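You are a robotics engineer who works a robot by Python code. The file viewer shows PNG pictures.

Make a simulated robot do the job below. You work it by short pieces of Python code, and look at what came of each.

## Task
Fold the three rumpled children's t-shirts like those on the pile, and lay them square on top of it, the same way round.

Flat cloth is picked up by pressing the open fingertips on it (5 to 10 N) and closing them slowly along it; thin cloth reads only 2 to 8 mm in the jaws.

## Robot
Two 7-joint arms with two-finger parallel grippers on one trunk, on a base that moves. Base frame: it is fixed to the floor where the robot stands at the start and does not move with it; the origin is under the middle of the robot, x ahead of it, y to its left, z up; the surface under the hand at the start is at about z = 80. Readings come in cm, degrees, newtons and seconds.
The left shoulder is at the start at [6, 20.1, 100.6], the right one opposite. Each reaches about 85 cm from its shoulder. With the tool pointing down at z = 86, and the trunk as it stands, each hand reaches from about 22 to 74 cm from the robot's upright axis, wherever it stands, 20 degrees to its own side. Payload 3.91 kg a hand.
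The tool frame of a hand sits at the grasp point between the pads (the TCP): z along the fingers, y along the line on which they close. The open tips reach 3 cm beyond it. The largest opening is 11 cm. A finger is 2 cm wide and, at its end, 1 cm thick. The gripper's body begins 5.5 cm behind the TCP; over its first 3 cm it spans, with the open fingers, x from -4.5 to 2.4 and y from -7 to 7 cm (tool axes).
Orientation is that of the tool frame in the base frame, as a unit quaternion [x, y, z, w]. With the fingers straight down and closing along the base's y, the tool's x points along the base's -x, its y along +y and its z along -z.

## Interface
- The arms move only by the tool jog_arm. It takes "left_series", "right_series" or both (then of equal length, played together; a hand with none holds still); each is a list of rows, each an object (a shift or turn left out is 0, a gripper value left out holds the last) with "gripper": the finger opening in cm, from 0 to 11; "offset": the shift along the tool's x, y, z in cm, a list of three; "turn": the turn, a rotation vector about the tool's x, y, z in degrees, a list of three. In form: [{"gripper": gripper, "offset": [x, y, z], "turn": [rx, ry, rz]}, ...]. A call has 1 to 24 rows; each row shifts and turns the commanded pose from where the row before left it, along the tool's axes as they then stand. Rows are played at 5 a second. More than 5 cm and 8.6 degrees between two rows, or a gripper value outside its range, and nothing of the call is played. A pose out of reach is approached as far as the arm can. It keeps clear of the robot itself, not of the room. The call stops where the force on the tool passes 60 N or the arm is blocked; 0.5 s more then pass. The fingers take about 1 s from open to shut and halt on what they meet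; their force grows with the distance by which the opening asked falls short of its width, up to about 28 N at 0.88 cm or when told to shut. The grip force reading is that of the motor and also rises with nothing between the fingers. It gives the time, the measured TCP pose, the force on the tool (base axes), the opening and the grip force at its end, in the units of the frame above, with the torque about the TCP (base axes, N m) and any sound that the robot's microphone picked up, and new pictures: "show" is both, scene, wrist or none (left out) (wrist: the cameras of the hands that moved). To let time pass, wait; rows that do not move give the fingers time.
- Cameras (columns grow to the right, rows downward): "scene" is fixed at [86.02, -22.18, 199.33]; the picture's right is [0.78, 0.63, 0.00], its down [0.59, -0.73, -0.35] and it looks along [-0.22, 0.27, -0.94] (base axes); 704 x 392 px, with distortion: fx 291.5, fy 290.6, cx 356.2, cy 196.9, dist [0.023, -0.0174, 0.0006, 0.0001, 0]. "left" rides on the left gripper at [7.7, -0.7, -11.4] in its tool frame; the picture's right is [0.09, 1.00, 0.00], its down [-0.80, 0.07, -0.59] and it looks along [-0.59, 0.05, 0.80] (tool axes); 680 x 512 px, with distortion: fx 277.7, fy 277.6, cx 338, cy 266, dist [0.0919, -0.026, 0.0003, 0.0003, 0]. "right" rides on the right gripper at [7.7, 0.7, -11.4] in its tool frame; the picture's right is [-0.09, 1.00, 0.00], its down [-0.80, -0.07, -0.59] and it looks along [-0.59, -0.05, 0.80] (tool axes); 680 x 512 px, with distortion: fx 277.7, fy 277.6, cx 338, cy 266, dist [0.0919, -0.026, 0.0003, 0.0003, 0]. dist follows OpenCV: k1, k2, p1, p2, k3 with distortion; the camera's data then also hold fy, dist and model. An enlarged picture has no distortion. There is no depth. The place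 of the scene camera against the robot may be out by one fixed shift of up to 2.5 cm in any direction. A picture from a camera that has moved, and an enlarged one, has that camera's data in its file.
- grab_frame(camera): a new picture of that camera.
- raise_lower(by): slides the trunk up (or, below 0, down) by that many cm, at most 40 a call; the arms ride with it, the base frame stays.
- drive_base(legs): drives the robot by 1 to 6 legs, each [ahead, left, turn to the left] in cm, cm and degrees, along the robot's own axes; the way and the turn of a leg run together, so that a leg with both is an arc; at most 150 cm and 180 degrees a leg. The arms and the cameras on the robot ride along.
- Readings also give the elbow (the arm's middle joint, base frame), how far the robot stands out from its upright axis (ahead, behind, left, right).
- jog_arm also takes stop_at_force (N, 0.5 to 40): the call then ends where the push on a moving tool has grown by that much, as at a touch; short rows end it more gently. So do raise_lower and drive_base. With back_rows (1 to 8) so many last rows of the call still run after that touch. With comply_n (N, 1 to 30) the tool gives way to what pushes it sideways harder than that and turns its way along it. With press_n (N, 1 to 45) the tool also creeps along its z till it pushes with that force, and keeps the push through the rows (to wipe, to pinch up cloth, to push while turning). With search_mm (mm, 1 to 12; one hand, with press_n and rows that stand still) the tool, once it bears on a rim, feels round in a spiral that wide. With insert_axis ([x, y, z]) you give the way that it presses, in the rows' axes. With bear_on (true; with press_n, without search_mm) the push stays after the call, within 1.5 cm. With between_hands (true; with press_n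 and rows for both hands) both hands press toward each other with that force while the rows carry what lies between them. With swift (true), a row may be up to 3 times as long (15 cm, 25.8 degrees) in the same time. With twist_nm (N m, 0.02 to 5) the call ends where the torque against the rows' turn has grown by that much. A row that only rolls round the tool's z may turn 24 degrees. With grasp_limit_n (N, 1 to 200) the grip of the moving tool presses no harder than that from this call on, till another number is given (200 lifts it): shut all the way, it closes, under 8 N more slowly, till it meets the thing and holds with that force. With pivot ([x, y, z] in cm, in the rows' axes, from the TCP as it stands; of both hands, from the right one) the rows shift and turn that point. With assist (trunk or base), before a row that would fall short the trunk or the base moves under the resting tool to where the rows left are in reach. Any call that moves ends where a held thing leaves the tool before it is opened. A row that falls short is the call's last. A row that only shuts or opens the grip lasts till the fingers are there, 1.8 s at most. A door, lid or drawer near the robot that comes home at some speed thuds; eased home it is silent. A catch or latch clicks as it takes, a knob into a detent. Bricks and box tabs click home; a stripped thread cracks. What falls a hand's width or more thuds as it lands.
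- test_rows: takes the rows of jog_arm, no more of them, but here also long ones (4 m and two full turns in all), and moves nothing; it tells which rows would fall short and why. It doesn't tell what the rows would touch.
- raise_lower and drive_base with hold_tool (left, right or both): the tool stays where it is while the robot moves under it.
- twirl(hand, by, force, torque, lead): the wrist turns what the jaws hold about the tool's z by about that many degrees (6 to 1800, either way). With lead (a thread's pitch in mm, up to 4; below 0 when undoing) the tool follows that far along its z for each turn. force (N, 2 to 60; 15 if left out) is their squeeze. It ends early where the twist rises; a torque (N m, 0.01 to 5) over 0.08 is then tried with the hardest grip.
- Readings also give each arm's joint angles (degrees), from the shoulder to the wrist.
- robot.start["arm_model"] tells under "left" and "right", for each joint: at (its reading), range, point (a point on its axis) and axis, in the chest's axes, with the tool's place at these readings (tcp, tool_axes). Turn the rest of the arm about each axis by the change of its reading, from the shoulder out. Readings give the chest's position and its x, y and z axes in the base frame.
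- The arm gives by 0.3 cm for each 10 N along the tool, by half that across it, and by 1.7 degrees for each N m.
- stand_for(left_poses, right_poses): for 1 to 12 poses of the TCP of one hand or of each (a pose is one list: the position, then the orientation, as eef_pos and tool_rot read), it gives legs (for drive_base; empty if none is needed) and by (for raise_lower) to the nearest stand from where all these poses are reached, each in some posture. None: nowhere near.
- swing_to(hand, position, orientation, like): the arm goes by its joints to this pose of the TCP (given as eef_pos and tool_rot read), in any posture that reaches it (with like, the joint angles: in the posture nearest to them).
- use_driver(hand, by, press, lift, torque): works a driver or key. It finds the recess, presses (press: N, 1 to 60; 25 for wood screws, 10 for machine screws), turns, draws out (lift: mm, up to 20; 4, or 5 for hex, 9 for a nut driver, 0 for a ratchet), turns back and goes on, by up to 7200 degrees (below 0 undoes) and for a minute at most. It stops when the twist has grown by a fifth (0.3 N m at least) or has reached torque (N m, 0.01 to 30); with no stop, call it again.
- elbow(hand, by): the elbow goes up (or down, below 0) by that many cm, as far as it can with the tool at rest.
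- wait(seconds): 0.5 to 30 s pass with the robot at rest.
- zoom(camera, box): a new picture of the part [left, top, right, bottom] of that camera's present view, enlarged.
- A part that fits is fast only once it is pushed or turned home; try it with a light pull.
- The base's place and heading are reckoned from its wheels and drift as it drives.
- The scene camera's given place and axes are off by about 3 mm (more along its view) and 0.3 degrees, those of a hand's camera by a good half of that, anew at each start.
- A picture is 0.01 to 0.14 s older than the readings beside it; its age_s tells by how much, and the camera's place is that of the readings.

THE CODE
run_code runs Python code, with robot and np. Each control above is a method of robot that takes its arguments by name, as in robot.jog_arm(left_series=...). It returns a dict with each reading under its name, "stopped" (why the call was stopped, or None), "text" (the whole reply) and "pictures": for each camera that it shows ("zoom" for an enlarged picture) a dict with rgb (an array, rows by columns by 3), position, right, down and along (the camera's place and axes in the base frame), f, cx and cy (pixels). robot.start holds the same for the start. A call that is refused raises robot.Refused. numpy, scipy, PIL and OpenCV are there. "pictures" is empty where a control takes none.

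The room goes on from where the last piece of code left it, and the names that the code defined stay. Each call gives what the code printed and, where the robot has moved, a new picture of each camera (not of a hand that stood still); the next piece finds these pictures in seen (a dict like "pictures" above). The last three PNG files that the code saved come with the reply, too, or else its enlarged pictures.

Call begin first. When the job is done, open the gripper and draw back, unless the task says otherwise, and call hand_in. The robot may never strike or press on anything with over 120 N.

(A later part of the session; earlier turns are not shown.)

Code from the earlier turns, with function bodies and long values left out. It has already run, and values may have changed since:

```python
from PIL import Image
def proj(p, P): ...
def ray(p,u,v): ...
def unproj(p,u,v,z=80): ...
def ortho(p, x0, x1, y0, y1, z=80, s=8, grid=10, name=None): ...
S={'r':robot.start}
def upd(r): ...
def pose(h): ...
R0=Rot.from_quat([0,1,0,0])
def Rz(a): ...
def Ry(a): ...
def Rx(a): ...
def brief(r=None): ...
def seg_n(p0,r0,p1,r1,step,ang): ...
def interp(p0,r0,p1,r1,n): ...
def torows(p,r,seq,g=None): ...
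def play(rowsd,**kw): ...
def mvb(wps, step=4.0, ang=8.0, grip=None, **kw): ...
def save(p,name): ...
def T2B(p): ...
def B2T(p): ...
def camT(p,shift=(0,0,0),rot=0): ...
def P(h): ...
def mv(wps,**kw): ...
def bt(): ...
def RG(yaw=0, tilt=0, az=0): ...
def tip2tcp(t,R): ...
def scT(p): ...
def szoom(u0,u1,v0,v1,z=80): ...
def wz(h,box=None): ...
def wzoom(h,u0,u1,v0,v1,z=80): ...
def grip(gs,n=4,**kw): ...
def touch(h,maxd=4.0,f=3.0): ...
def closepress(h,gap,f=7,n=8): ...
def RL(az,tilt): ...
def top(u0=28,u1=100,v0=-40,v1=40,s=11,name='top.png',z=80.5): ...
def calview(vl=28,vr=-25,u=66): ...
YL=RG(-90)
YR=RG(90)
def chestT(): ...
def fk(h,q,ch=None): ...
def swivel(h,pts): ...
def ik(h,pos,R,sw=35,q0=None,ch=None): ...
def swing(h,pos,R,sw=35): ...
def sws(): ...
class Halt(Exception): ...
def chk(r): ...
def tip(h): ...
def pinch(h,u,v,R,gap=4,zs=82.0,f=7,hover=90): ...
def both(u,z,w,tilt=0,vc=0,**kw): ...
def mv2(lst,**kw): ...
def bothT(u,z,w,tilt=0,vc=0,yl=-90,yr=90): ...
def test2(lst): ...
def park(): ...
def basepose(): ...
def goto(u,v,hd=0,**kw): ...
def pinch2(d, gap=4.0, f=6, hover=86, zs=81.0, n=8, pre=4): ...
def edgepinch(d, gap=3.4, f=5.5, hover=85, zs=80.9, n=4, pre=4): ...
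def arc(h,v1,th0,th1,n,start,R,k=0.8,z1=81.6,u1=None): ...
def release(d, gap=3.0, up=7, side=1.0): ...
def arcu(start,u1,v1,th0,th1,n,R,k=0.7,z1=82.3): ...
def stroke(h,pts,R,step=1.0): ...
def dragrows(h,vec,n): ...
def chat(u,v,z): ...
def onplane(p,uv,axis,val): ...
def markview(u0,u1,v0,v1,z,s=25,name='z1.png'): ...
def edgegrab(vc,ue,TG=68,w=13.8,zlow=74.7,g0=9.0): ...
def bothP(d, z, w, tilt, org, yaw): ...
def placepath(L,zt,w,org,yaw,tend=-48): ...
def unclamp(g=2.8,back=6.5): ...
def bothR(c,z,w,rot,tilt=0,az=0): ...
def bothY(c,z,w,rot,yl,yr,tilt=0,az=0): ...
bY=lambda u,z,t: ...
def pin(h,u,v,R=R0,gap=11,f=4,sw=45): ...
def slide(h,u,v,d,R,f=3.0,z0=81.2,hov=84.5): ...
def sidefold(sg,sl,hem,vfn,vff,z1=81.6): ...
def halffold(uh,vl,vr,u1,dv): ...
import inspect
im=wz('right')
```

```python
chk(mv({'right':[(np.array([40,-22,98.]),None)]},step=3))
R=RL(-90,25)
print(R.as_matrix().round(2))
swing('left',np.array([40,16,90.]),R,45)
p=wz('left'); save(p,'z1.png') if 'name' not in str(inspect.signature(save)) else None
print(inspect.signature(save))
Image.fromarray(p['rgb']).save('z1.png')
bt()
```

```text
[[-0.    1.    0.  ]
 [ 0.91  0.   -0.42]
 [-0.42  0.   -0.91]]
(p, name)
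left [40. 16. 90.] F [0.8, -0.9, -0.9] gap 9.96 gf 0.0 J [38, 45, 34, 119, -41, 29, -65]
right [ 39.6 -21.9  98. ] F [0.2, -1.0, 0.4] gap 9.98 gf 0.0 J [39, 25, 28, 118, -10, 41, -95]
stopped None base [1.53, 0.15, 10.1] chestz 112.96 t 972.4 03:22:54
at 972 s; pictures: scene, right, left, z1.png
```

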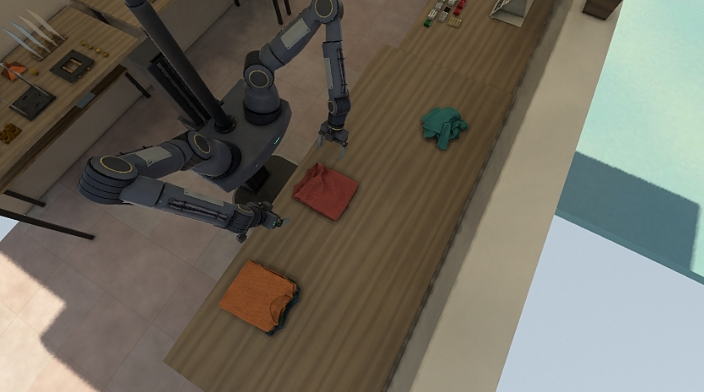

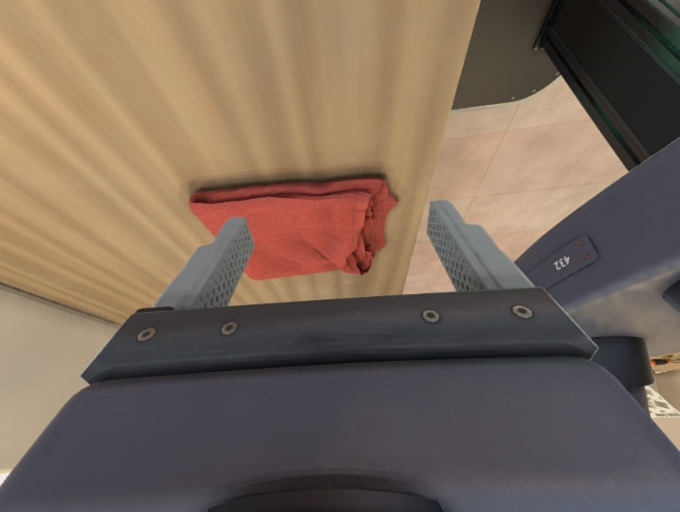

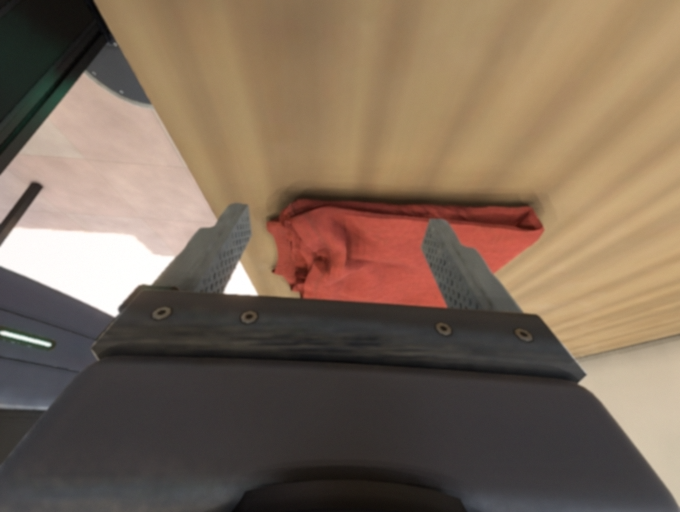

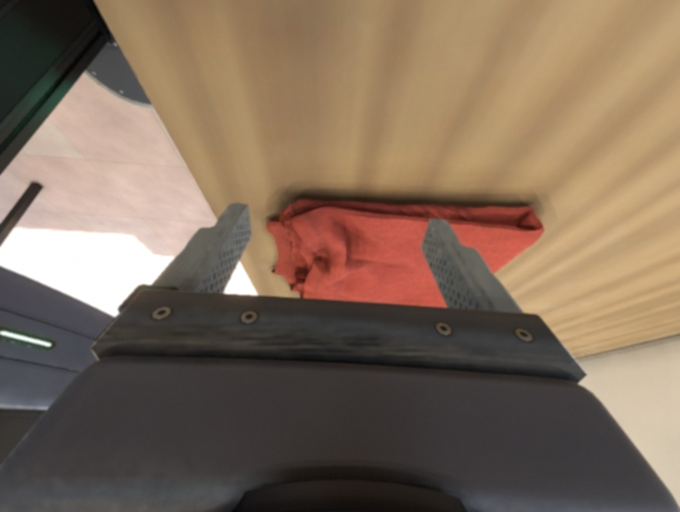

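```python
R=RL(-90,10)
chk(mv({'left':[(tip2tcp([45.5,5.0,87],R),R)]},grip=0,step=2.5))
stroke('left',[(45,5.0,82.6),(42,5.2,82.3),(39,5.4,82.1),(36,5.5,82.0),(35,5.5,84),(35,8,90)],R,0.8)
chk(mv({'left':[(np.array([38,22,96.]),None)]},step=3))
top(28,64,-16,16,22,z=82); bt()
```

```text
left [37.8 21.8 96.3] F [-0.8, 0.4, -0.6] gap 0.0 gf 21.8 J [30, 26, 27, 123, -36, 38, -66]
right [ 39.6 -21.9  98. ] F [-0.7, -1.1, 0.0] gap 9.98 gf 0.1 J [39, 25, 28, 118, -10, 41, -95]
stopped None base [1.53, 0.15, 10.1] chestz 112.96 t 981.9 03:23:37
at 982 s; pictures: scene, left, top.png
```

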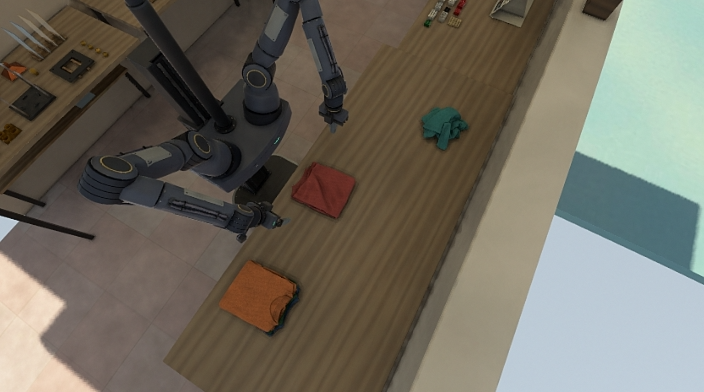

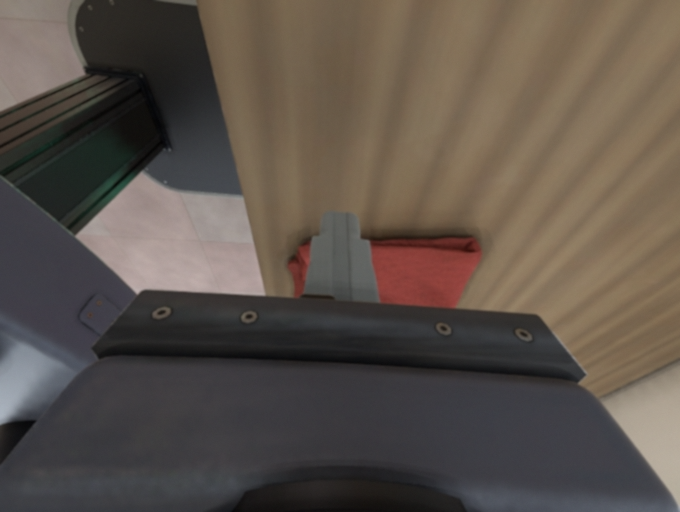

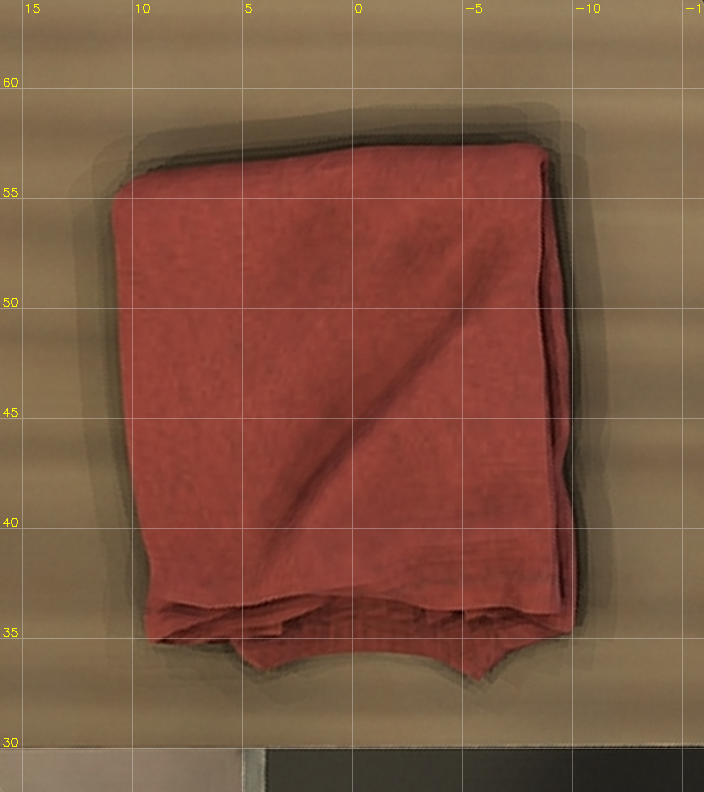

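```python
chk(mv({'left':[(np.array([38,30,102.]),YL)]},step=4,grip=7))
Ra=RG(3.5)
swing('right',tip2tcp([46,0.5,90],Ra),Ra,35)
chk(mv({'right':[(tip2tcp([46,0.5,83.2],Ra),Ra)]},grip=11,step=2))
r=touch('right',3.0,1.5); print(r['stopped'],tip('right'),r['right_ft_force'])
rows=dragrows('right',[-5.0,-0.2,0],10)
rows=[dict(x,turn=[0,0,0.35]) for x in rows]
r=play({'right':[{'offset':[0,0,0]}]*3+rows},press_n=2); print(r['stopped'],tip('right'),r['right_ft_force'])
top(22,64,-16,16,18,z=82)
```

```text
stopped in row 7 (right hand): the force on the tool changed by as much as was asked; the commanded pose now lies on the row's line, as far along as the tool got [45.8719695   0.70104929 81.41003003] [-0.2, 0.9, 0.8]
None [41.09403743  0.40545866 81.24004804] [0.4, -0.1, 2.1]
at 993 s; pictures: scene, right, left, top.png
```

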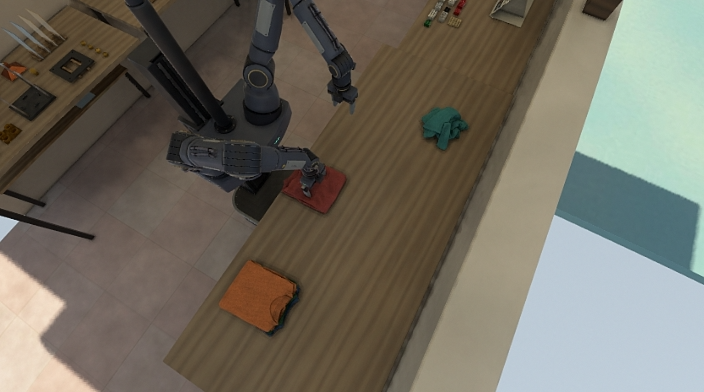

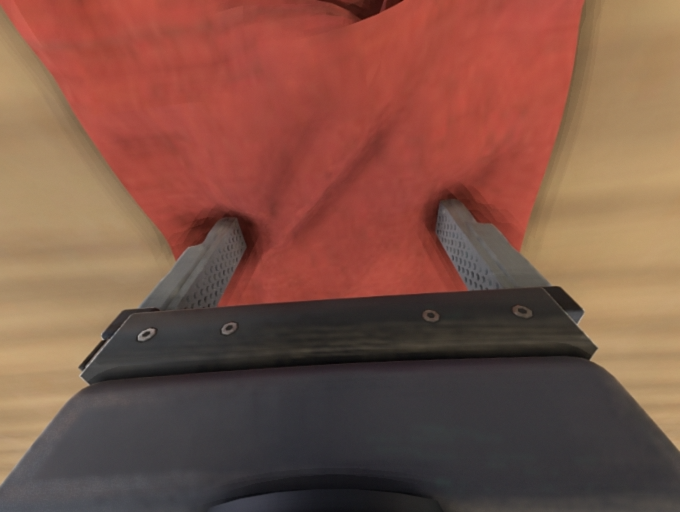

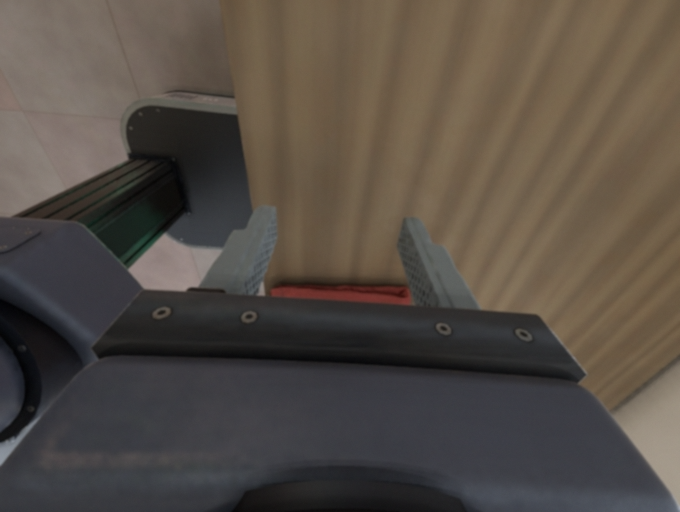

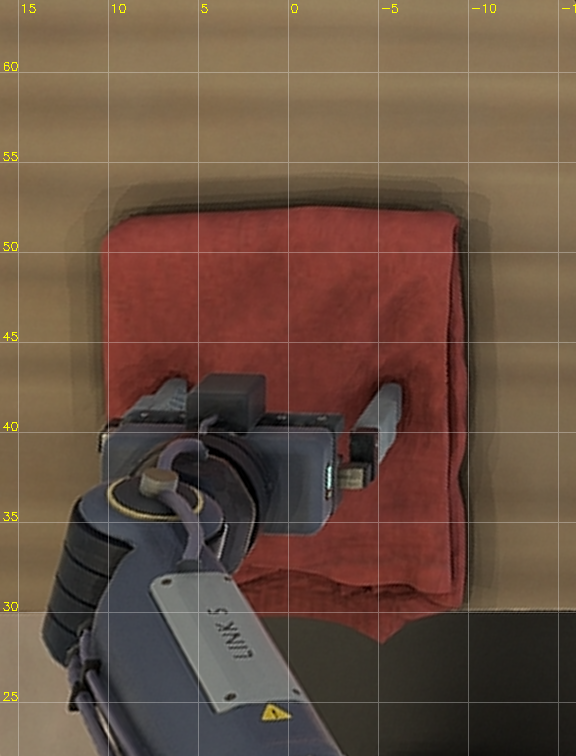

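```python
rows=dragrows('right',[-5.1,0,0],10)
r=play({'right':[{'offset':[0,0,0]}]*2+rows},press_n=2); print(r['stopped'],tip('right'),r['right_ft_force'])
t=tip('right')
chk(mv({'right':[(tip2tcp([t[0],t[1],86],R0),R0),(tip2tcp([t[0]+2,t[1]-4,94],R0),R0)]},step=2))
swing('right',np.array([38,-24,102.]),YR,35)
grip({'left':7,'right':7},3)
top(20,56,-16,16,20,z=82); bt()
```

```text
None [35.85149527  0.47066398 81.22004804] [0.5, 1.1, 1.9]
left [ 38.   30.1 102.1] F [0.3, -0.2, 0.9] gap 7.05 gf 0.0 J [34, 15, 26, 118, -34, 51, -77]
right [ 38.  -23.9 102. ] F [0.0, 0.3, -0.9] gap 6.99 gf 0.1 J [37, 19, 42, 122, -41, 54, -58]
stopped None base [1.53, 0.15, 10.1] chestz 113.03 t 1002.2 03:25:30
at 1002 s; pictures: scene, right, top.png
```

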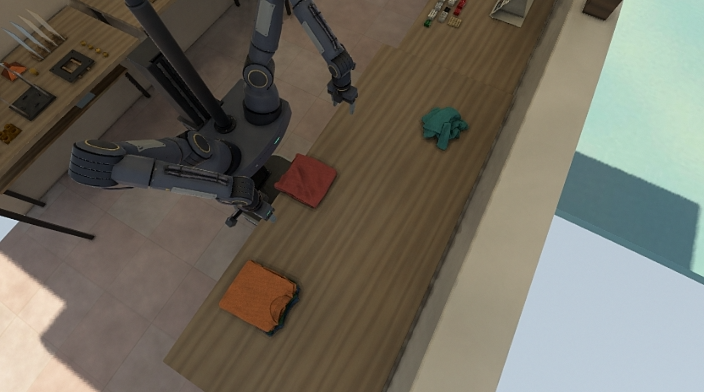

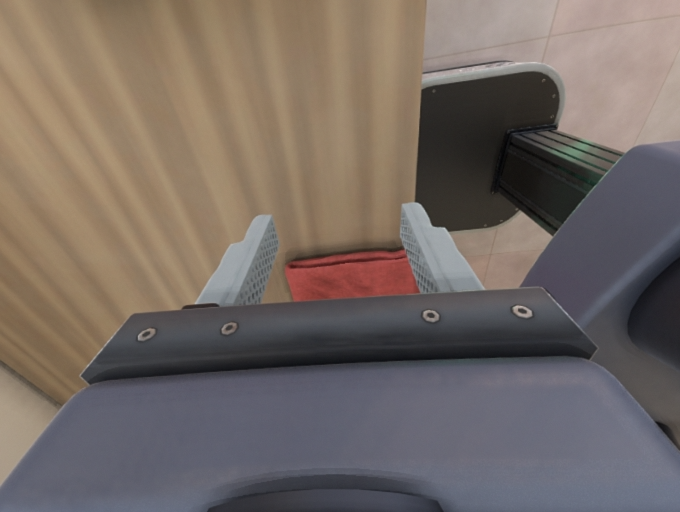

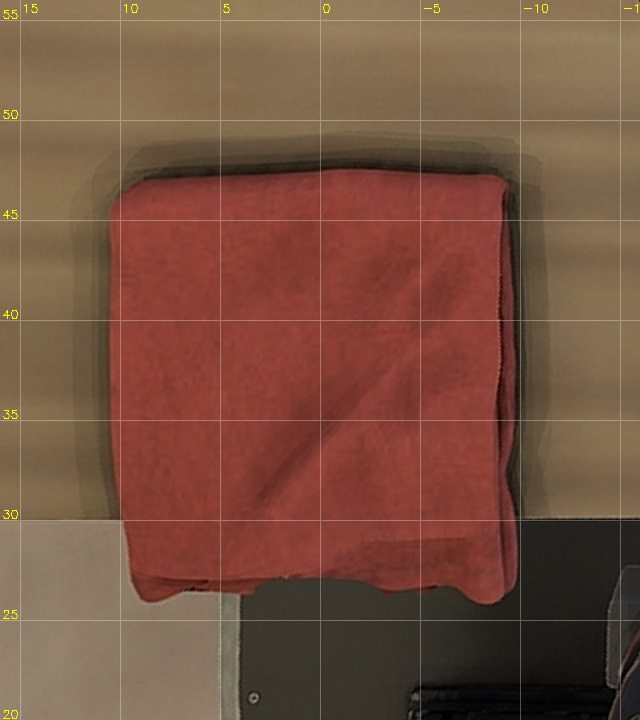

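```python
goto(-25,0)
upd(robot.raise_lower(by=-12))
for h,sg,y in (('left',1,-90),('right',-1,90)):
    R=RG(y,68); swing(h,tip2tcp([20,12*sg,88],R),R,55)
chk(mv2([bothT(21,80,14,68,0.1)],step=2))
bt()
markview(16,50,-16,16,80.5,s=20)
```

```text
base [-24.85  -0.22   1.  ]
left [18.   7.1 81.1] F [-0.3, -0.3, 0.4] gap 7.05 gf 0.1 J [0, 72, 21, 135, -160, 99, 57]
right [17.8 -6.9 81.1] F [-0.8, 0.0, -0.5] gap 6.99 gf 0.1 J [-2, 72, 20, 135, -157, 100, 59]
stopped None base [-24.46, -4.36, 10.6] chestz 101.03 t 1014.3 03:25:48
at 1014 s; pictures: scene, right, left, z1.png
```

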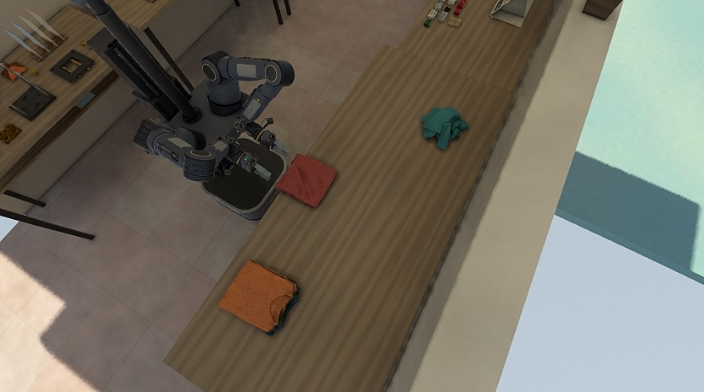

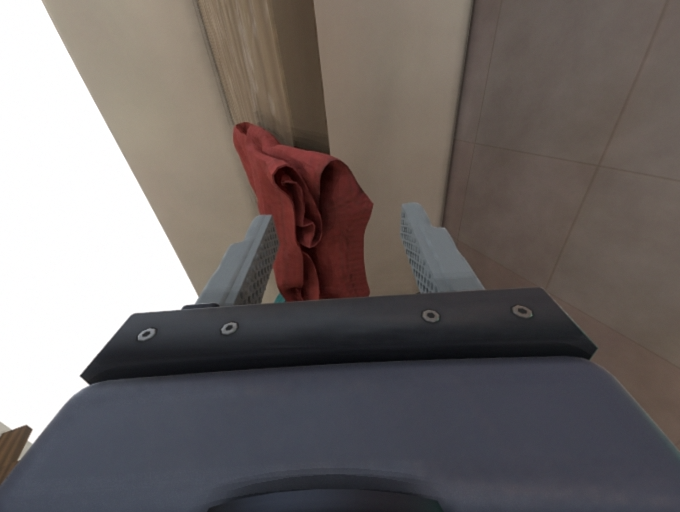

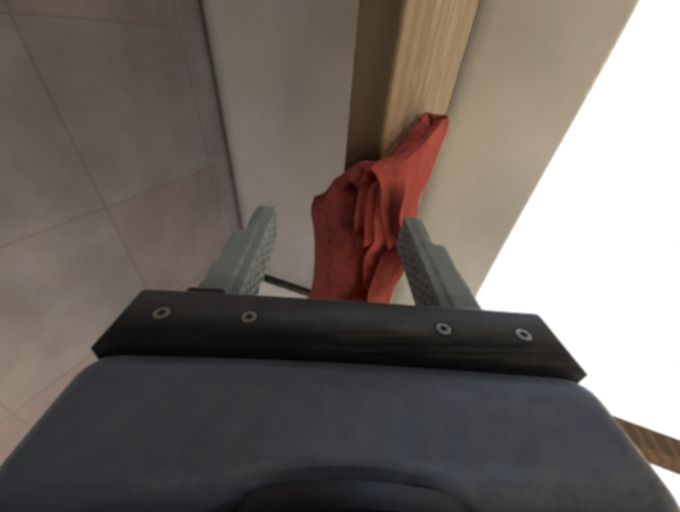

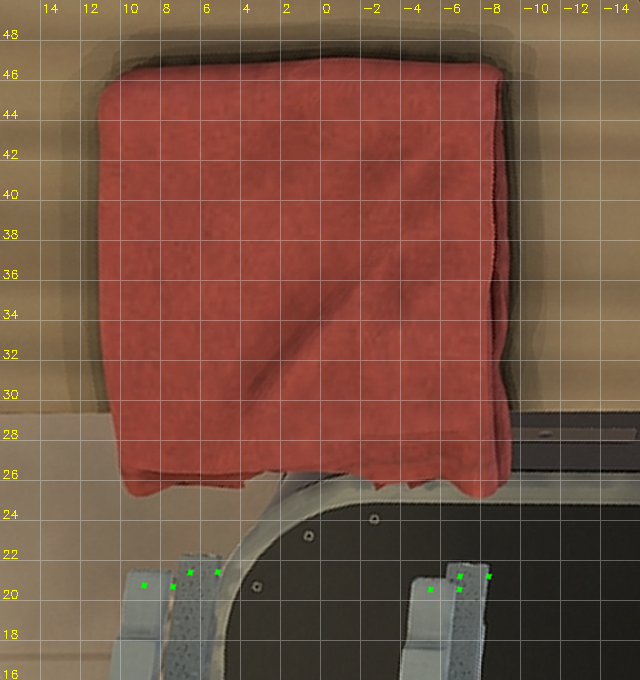

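```python
edgegrab(-0.3,29.05)
save(S['pre'][0],'z1.png'); save(S['pre'][1],'z2.png')
top(20,56,-16,16,20,z=82)
```

```text
left [26.   6.6 82.3] F [-9.2, -2.4, -0.1] gap 0.89 gf 24.8 J [-4, 64, 16, 123, -158, 79, 56]
right [26.  -7.3 82.5] F [-0.5, -0.2, -0.4] gap 0.74 gf 23.7 J [-4, 62, 14, 124, -157, 80, 58]
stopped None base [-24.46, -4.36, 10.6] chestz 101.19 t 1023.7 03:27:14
at 1024 s; pictures: scene, right, left, z1.png, z2.png, top.png
```

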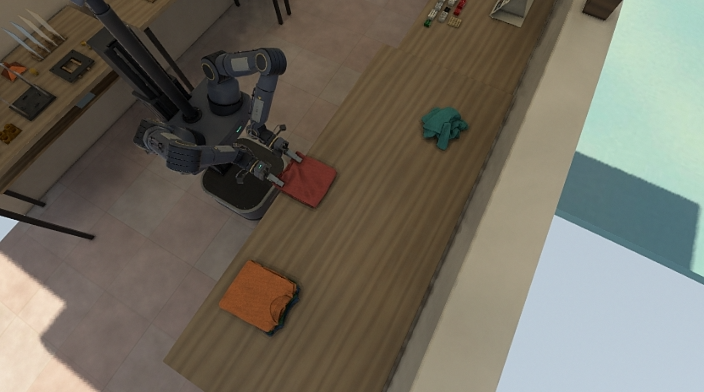

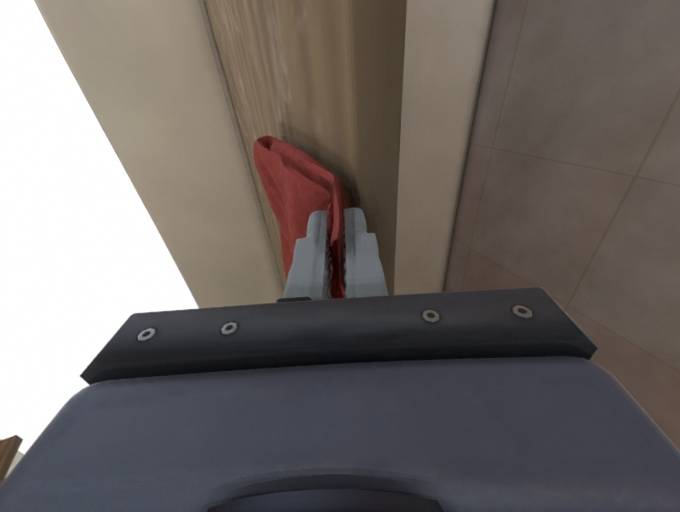

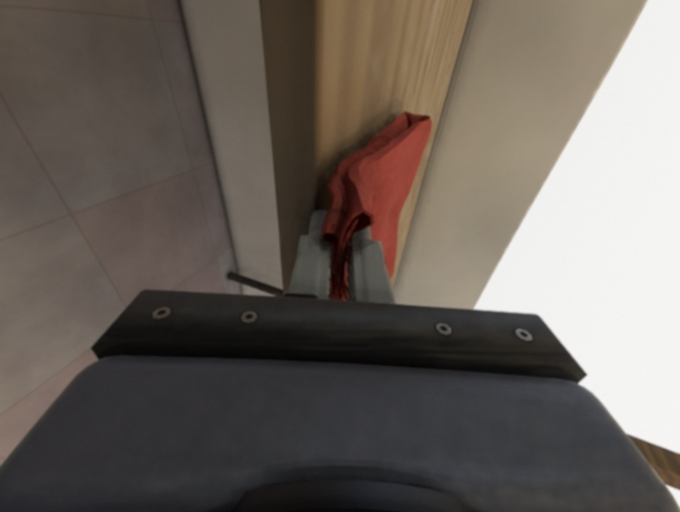

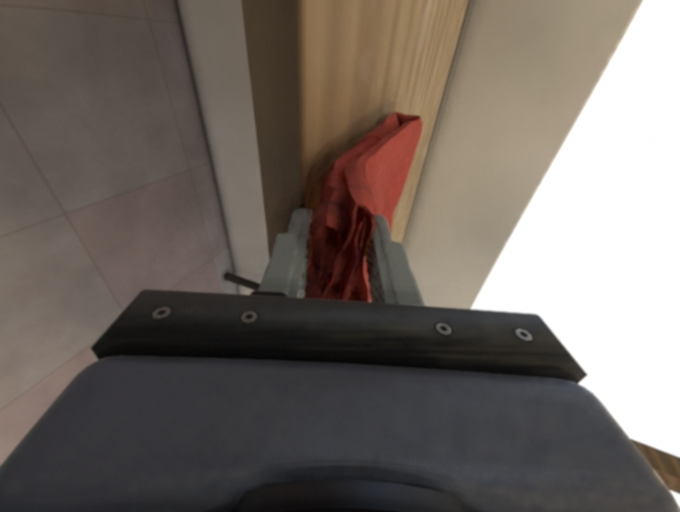

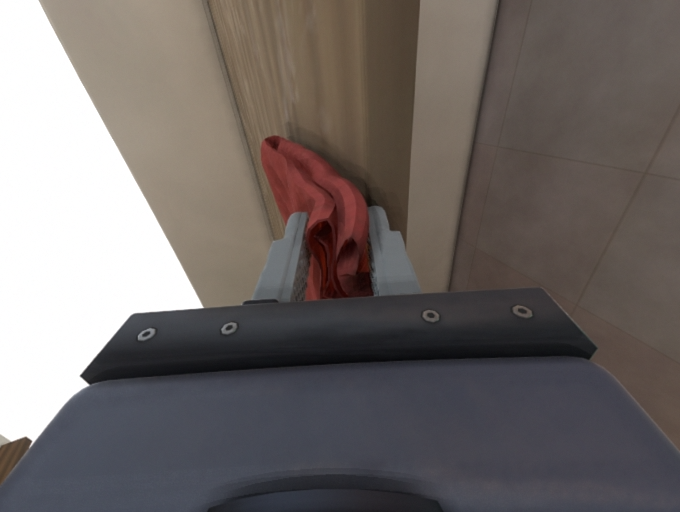

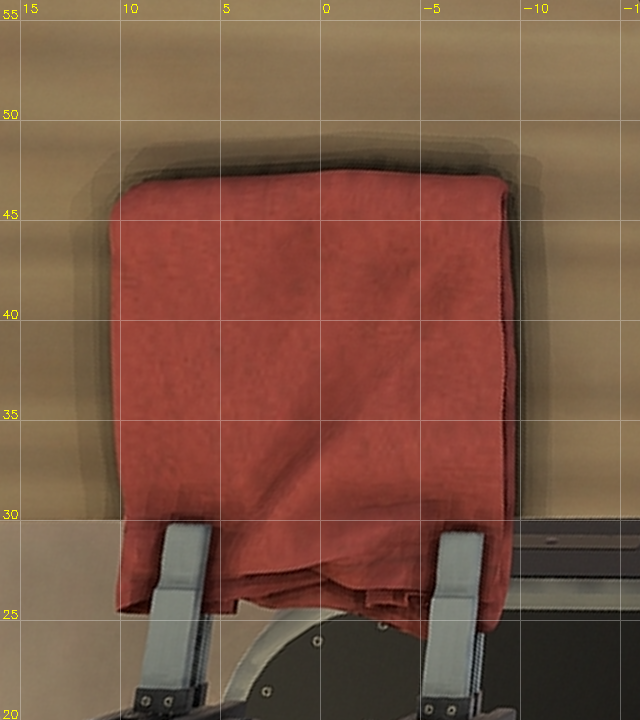

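```python
w=13.8; vc=-0.3
chk(mv2([bothT(28.3,81.6,w,68,vc),bothT(28.6,83,w,66,vc)],step=0.5)); bt()
chk(mv2([bothT(30,86,w,60,vc),bothT(32.5,93,w,40,vc),bothT(35,99,w,15,vc),bothT(36,103,w,0,vc)],step=1.5,ang=4)); bt()
upd(robot.raise_lower(by=12)); bt()
p=szoom(20,56,-18,18,103); save(p,'z1.png')
```

```text
left [26.1  6.5 84.2] F [0.8, 0.1, -0.1] gap 0.88 gf 24.5 J [-4, 60, 18, 124, -154, 76, 54]
right [25.9 -7.1 84.2] F [0.2, 0.3, 0.0] gap 0.74 gf 23.0 J [-4, 58, 16, 126, -154, 77, 57]
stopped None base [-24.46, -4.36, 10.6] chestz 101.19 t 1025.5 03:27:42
left [ 36.    6.7 106. ] F [-0.1, -0.1, -0.7] gap 0.86 gf 24.4 J [-13, 58, 34, 35, -46, 102, -62]
right [ 36.1  -7.1 105.8] F [0.0, 0.5, -0.6] gap 0.73 gf 22.7 J [-10, 55, 32, 39, -43, 100, -61]
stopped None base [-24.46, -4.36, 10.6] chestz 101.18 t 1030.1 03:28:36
left [ 35.9   6.6 118. ] F [-0.4, 0.3, 0.4] gap 0.86 gf 24.1 J [-12, 58, 34, 35, -46, 102, -62]
right [ 36.2  -7.2 117.8] F [-0.1, -0.6, 0.0] gap 0.73 gf 22.6 J [-10, 55, 32, 39, -43, 100, -61]
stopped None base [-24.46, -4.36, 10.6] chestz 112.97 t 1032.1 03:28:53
at 1032 s; pictures: scene, right, left, z1.png
```

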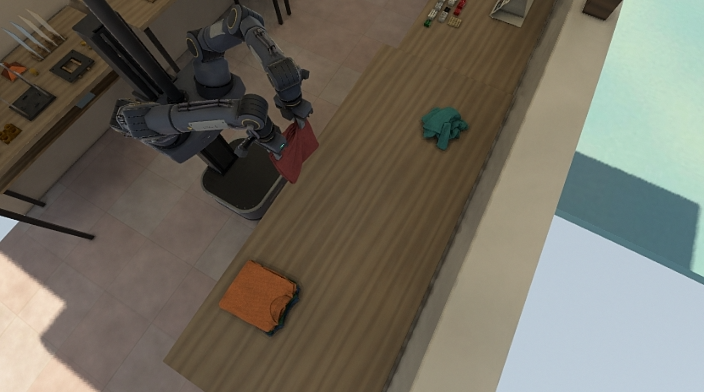

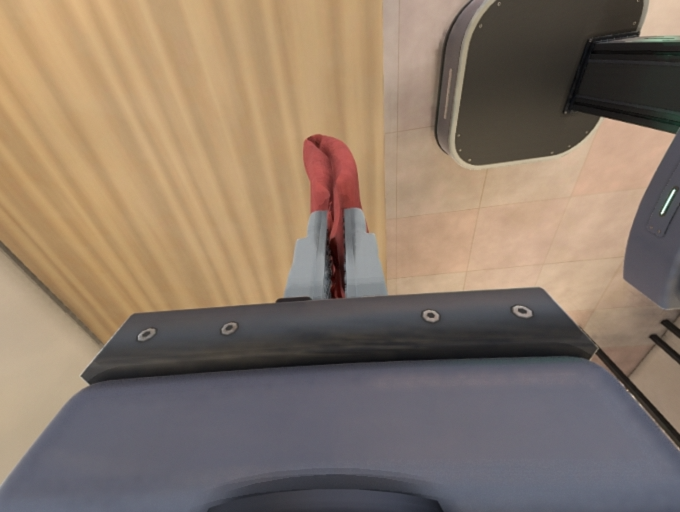

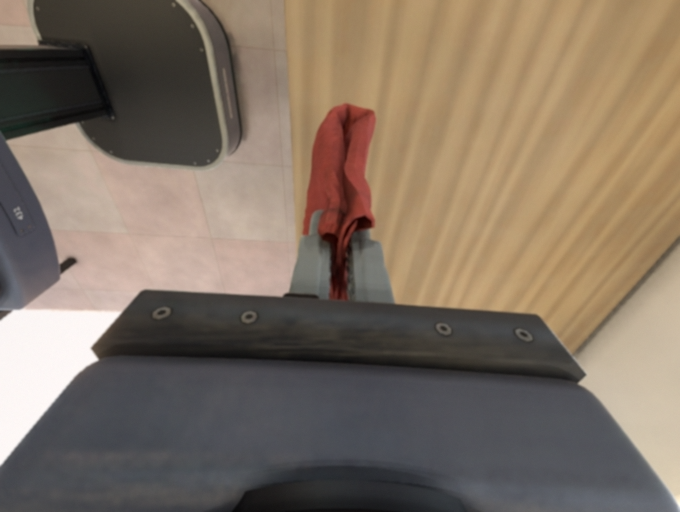

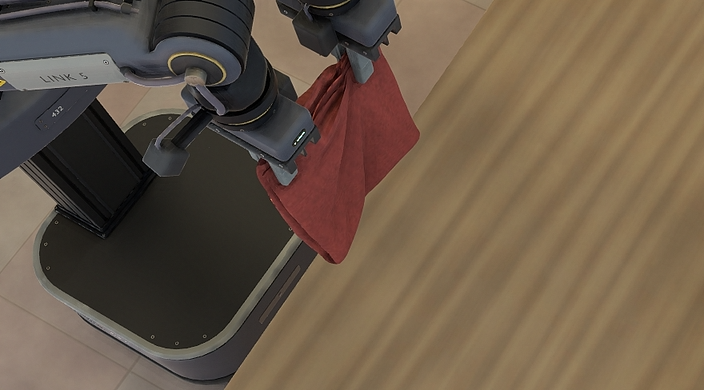

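```python
chk(mv2([bothT(36,115,14.4,0,-0.3)],step=0.3))
goto(-5,-48); goto(8,-48)
chk(mv2([bothT(47,115,14.4,0,-50)],step=1.5)); bt()
pl,pr=wz('left'),wz('right')
a=ortho(pl,30,68,-66,-32,z=86,s=18,grid=2); b=ortho(pr,30,68,-66,-32,z=86,s=18,grid=2)
Image.fromarray(np.hstack([a,b])).save('z1.png')
```

```text
base [ -4.   -47.05   1.8 ]
base [  8.18 -48.12   0.  ]
left [ 46.9 -42.8 118.1] F [0.4, -0.7, -0.7] gap 0.86 gf 24.6 J [-3, 25, 43, 94, -31, 84, -37]
right [ 47.  -57.2 117.9] F [-0.5, 0.7, 0.9] gap 0.73 gf 23.1 J [0, 20, 38, 97, -28, 82, -44]
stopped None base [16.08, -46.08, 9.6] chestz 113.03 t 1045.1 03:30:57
at 1045 s; pictures: scene, right, left, z1.png
```

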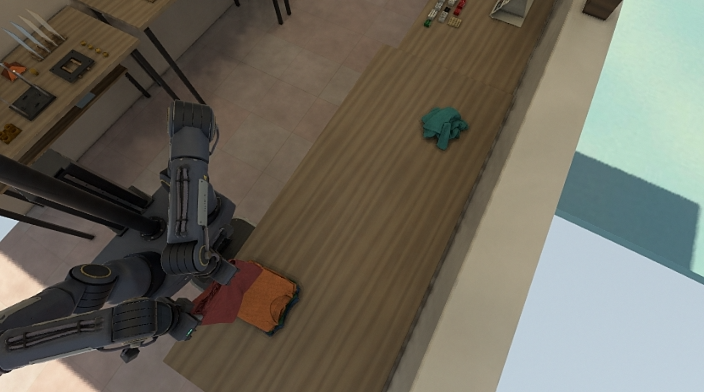

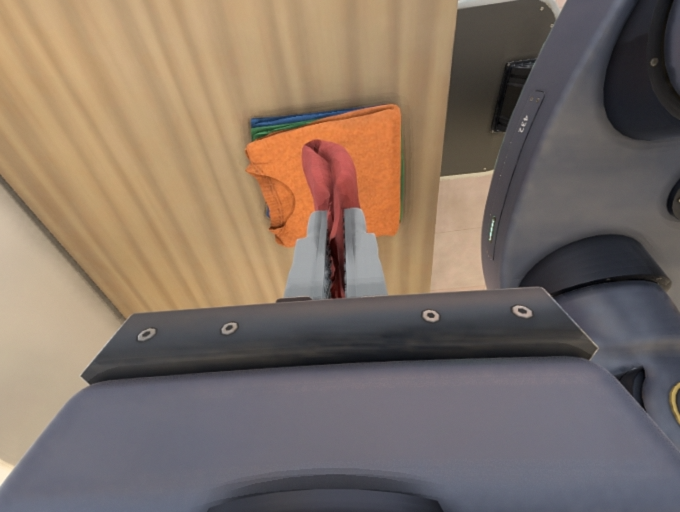

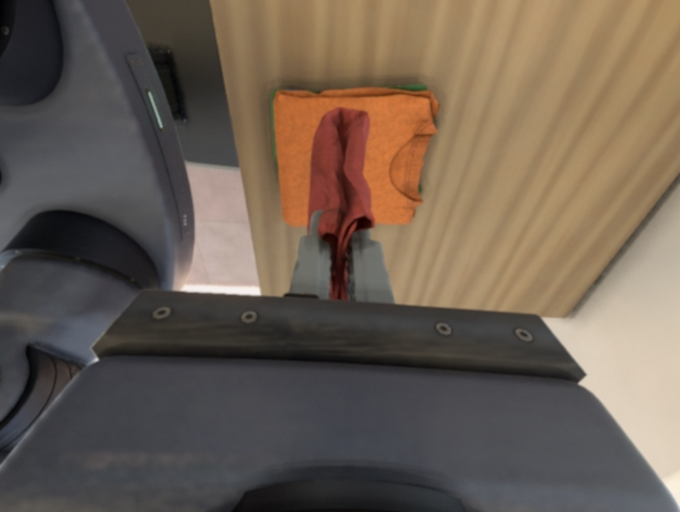

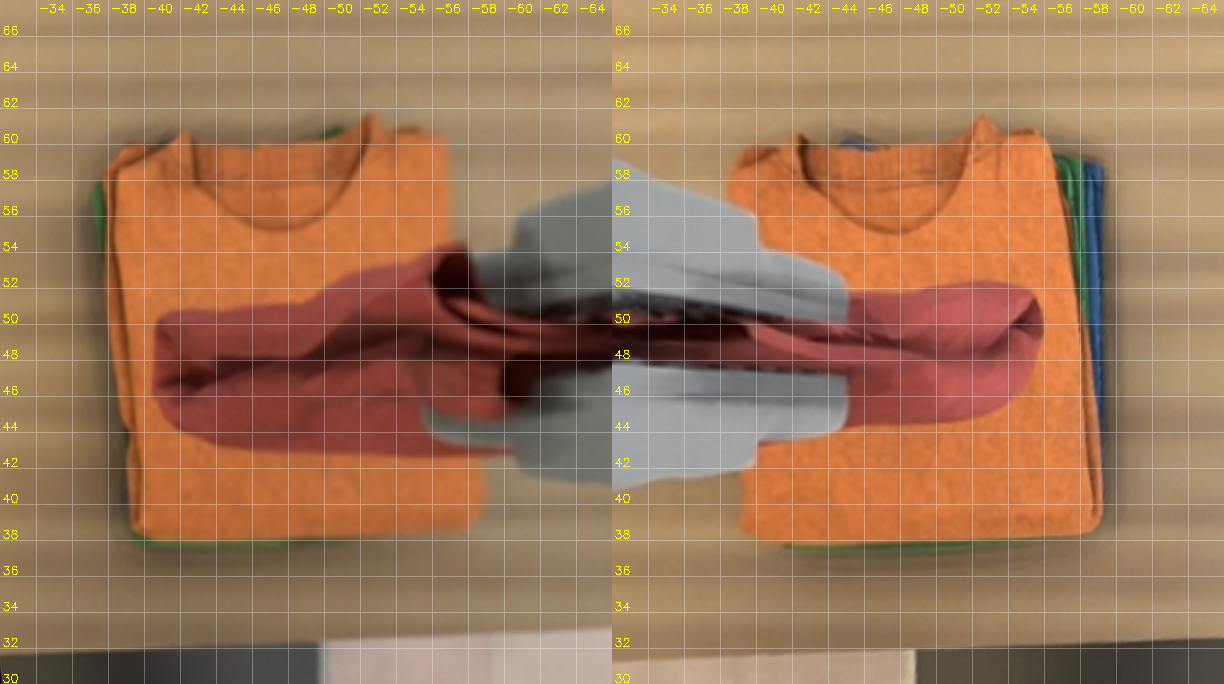

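```python
org=(37.3,-49.8); yaw=3.5; zt=86.4; w=14.4; L=18.4
chk(mv2([bothP(0,zt+26,w,0,org,yaw),bothP(0,zt+22,w,0,org,yaw)],step=1.0))
upd(robot.wait(seconds=1))
pl,pr=wz('left'),wz('right')
save(pl,'z1.png'); save(pr,'z2.png')
pts=placepath(L,zt,w,org,yaw)
print(test2(pts))
bt()
```

```text
every row is in reach
left [ 37.  -42.8 111.1] F [0.2, 0.4, -0.8] gap 0.86 gf 24.2 J [-3, 16, 44, 119, -27, 67, -25]
right [ 37.9 -57.  111.6] F [-0.3, -0.3, -0.1] gap 0.73 gf 23.3 J [0, 11, 40, 120, -24, 67, -42]
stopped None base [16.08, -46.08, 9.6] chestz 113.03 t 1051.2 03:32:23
at 1051 s; pictures: scene, right, left, z1.png, z2.png
```

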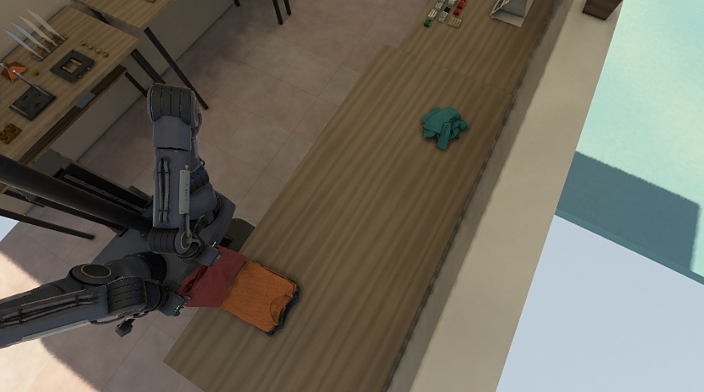

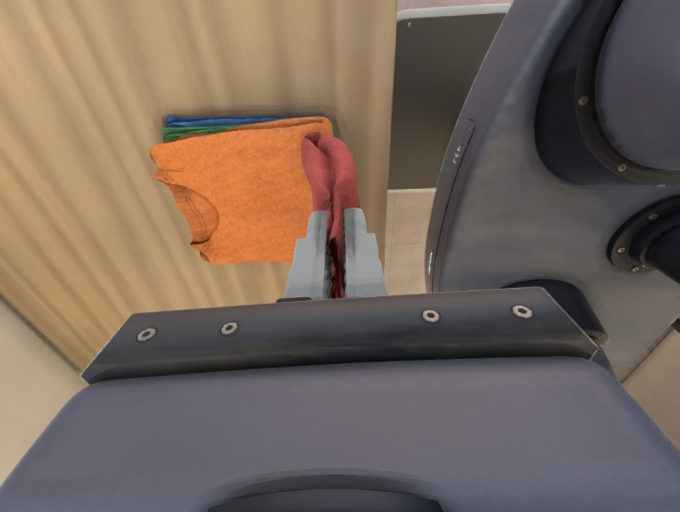

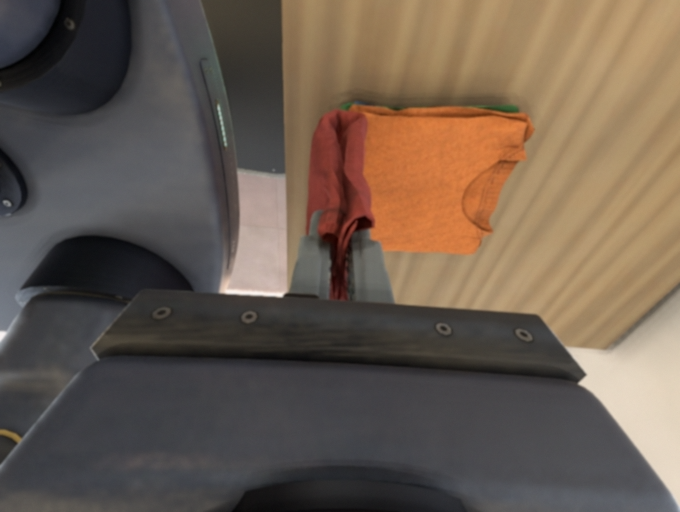

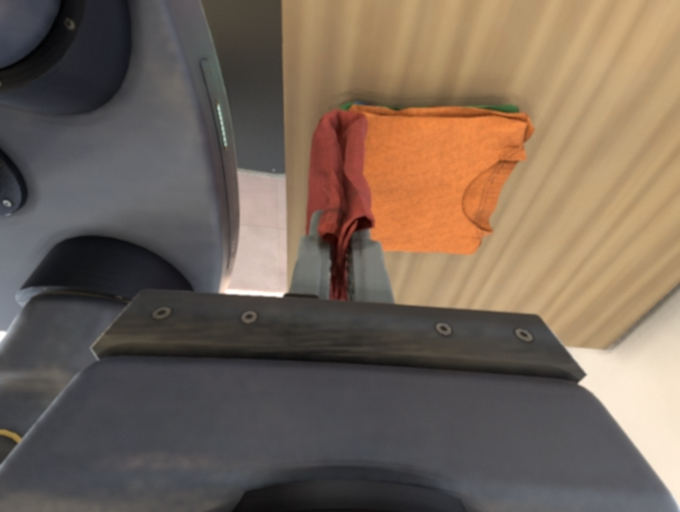

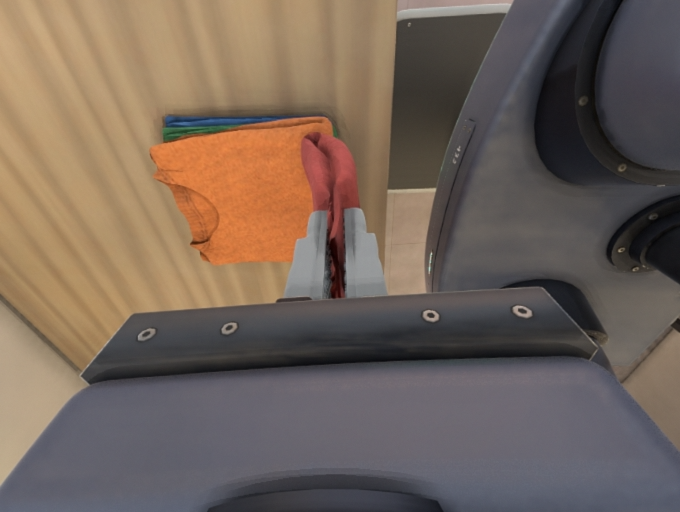

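```python
org=(37.4,-50.2); yaw=4.0
pts=placepath(L,zt,w,org,yaw)
chk(mv2([bothP(0,zt+21,w,0,org,yaw)]+pts[:5],step=0.8,ang=3))
S['mid']=[wz('left'),wz('right')]
chk(mv2(pts[5:],step=0.8,ang=3)); bt()
save(S['mid'][0],'z1.png'); 
top(28,68,-68,-30,18,z=88)
```

```text
left [ 57.5 -41.7  90.3] F [0.2, -0.6, -0.7] gap 0.86 gf 24.5 J [1, 83, 28, 44, -27, 108, -57]
right [ 58.4 -56.   90.4] F [-0.7, 0.6, -0.1] gap 0.71 gf 23.0 J [-2, 86, 23, 37, -29, 112, -67]
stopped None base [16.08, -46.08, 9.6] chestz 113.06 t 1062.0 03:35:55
at 1062 s; pictures: scene, right, left, z1.png, top.png
```

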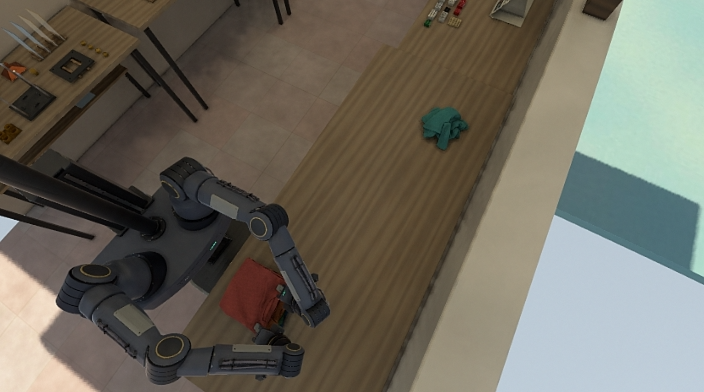

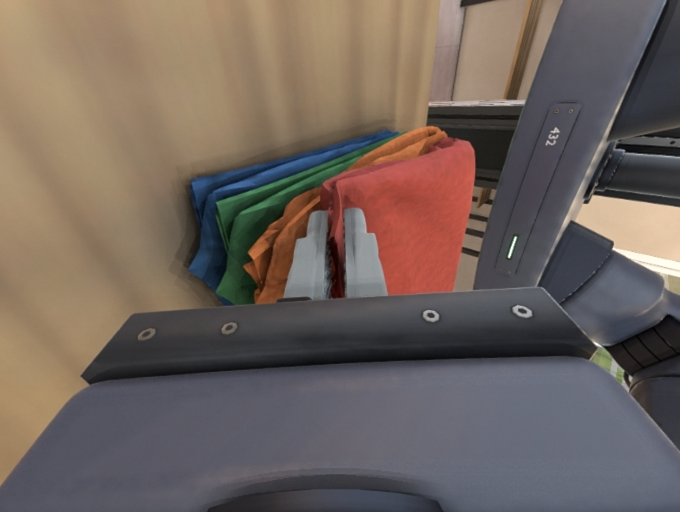

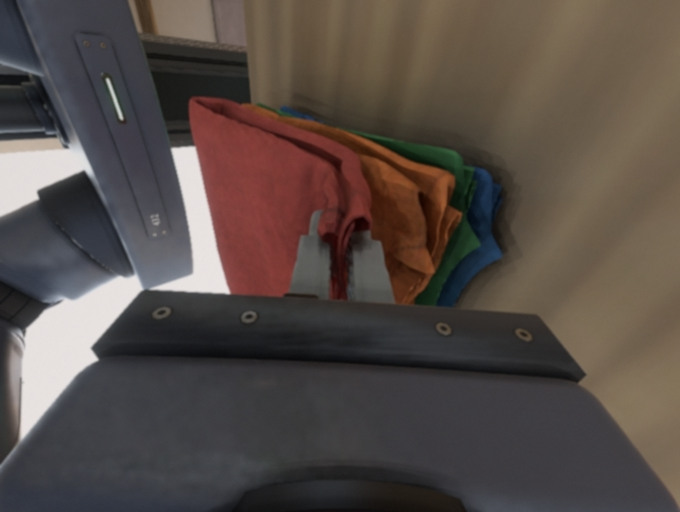

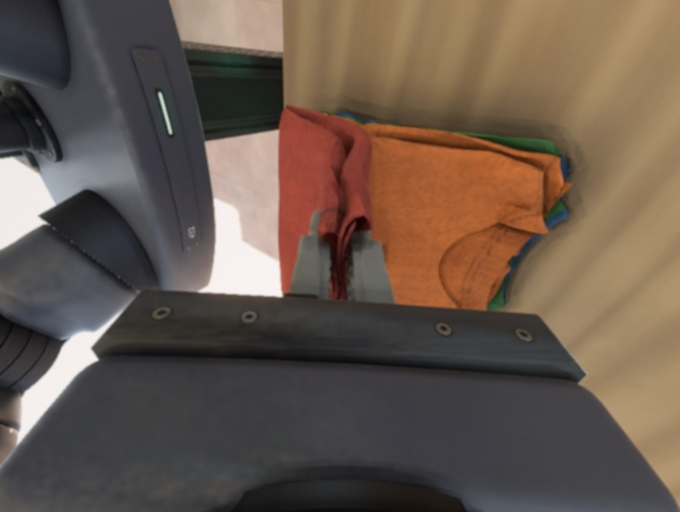

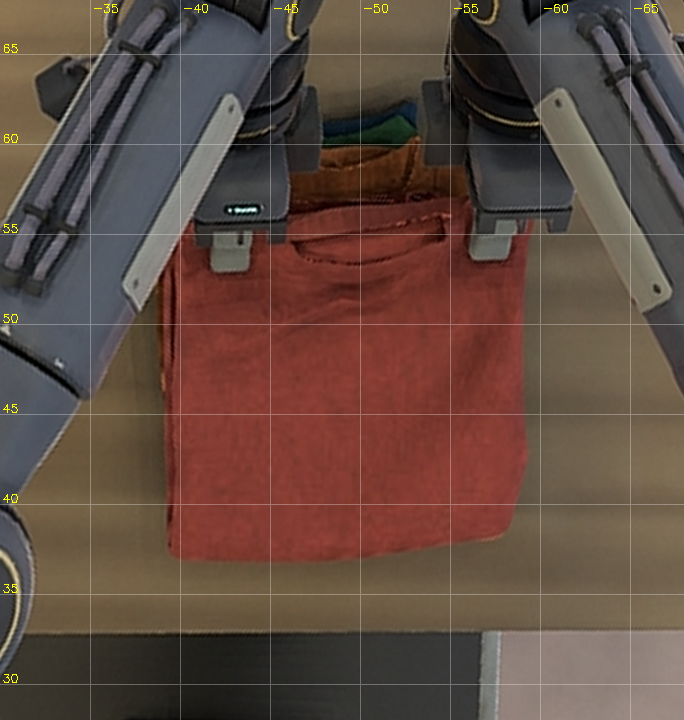

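```python
chk(mv2([bothP(L,zt+1.3,w,-48,org,yaw)],step=0.4)); bt()
unclamp()
chk(mv2([bothP(20.6,zt+3.7,w,-38,org,yaw),bothP(24,zt+4.6,w,-27,org,yaw),bothP(26,zt+8.2,w,-15,org,yaw)],step=0.8,ang=3)); bt()
chk(mv2([bothP(24,zt+18,w+14,0,org,yaw)],step=2.5))
top(28,68,-68,-30,18,z=88)
```

```text
left [ 57.3 -41.6  89.6] F [-0.1, -1.6, -0.3] gap 0.86 gf 24.1 J [1, 84, 27, 42, -27, 108, -58]
right [ 58.6 -55.9  89.6] F [0.7, -0.8, 0.2] gap 0.71 gf 22.7 J [-2, 87, 23, 36, -29, 112, -68]
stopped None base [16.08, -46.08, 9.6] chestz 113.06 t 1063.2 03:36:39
left [ 63.7 -41.4  97.5] F [-0.9, -0.6, -0.7] gap 2.77 gf 0.0 J [-1, 65, 28, 60, -38, 84, -52]
right [ 64.6 -55.5  97.6] F [0.4, 0.1, -0.1] gap 2.82 gf 0.2 J [-3, 66, 26, 56, -38, 86, -62]
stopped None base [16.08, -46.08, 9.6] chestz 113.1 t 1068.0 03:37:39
at 1070 s; pictures: scene, right, left, top.png
```

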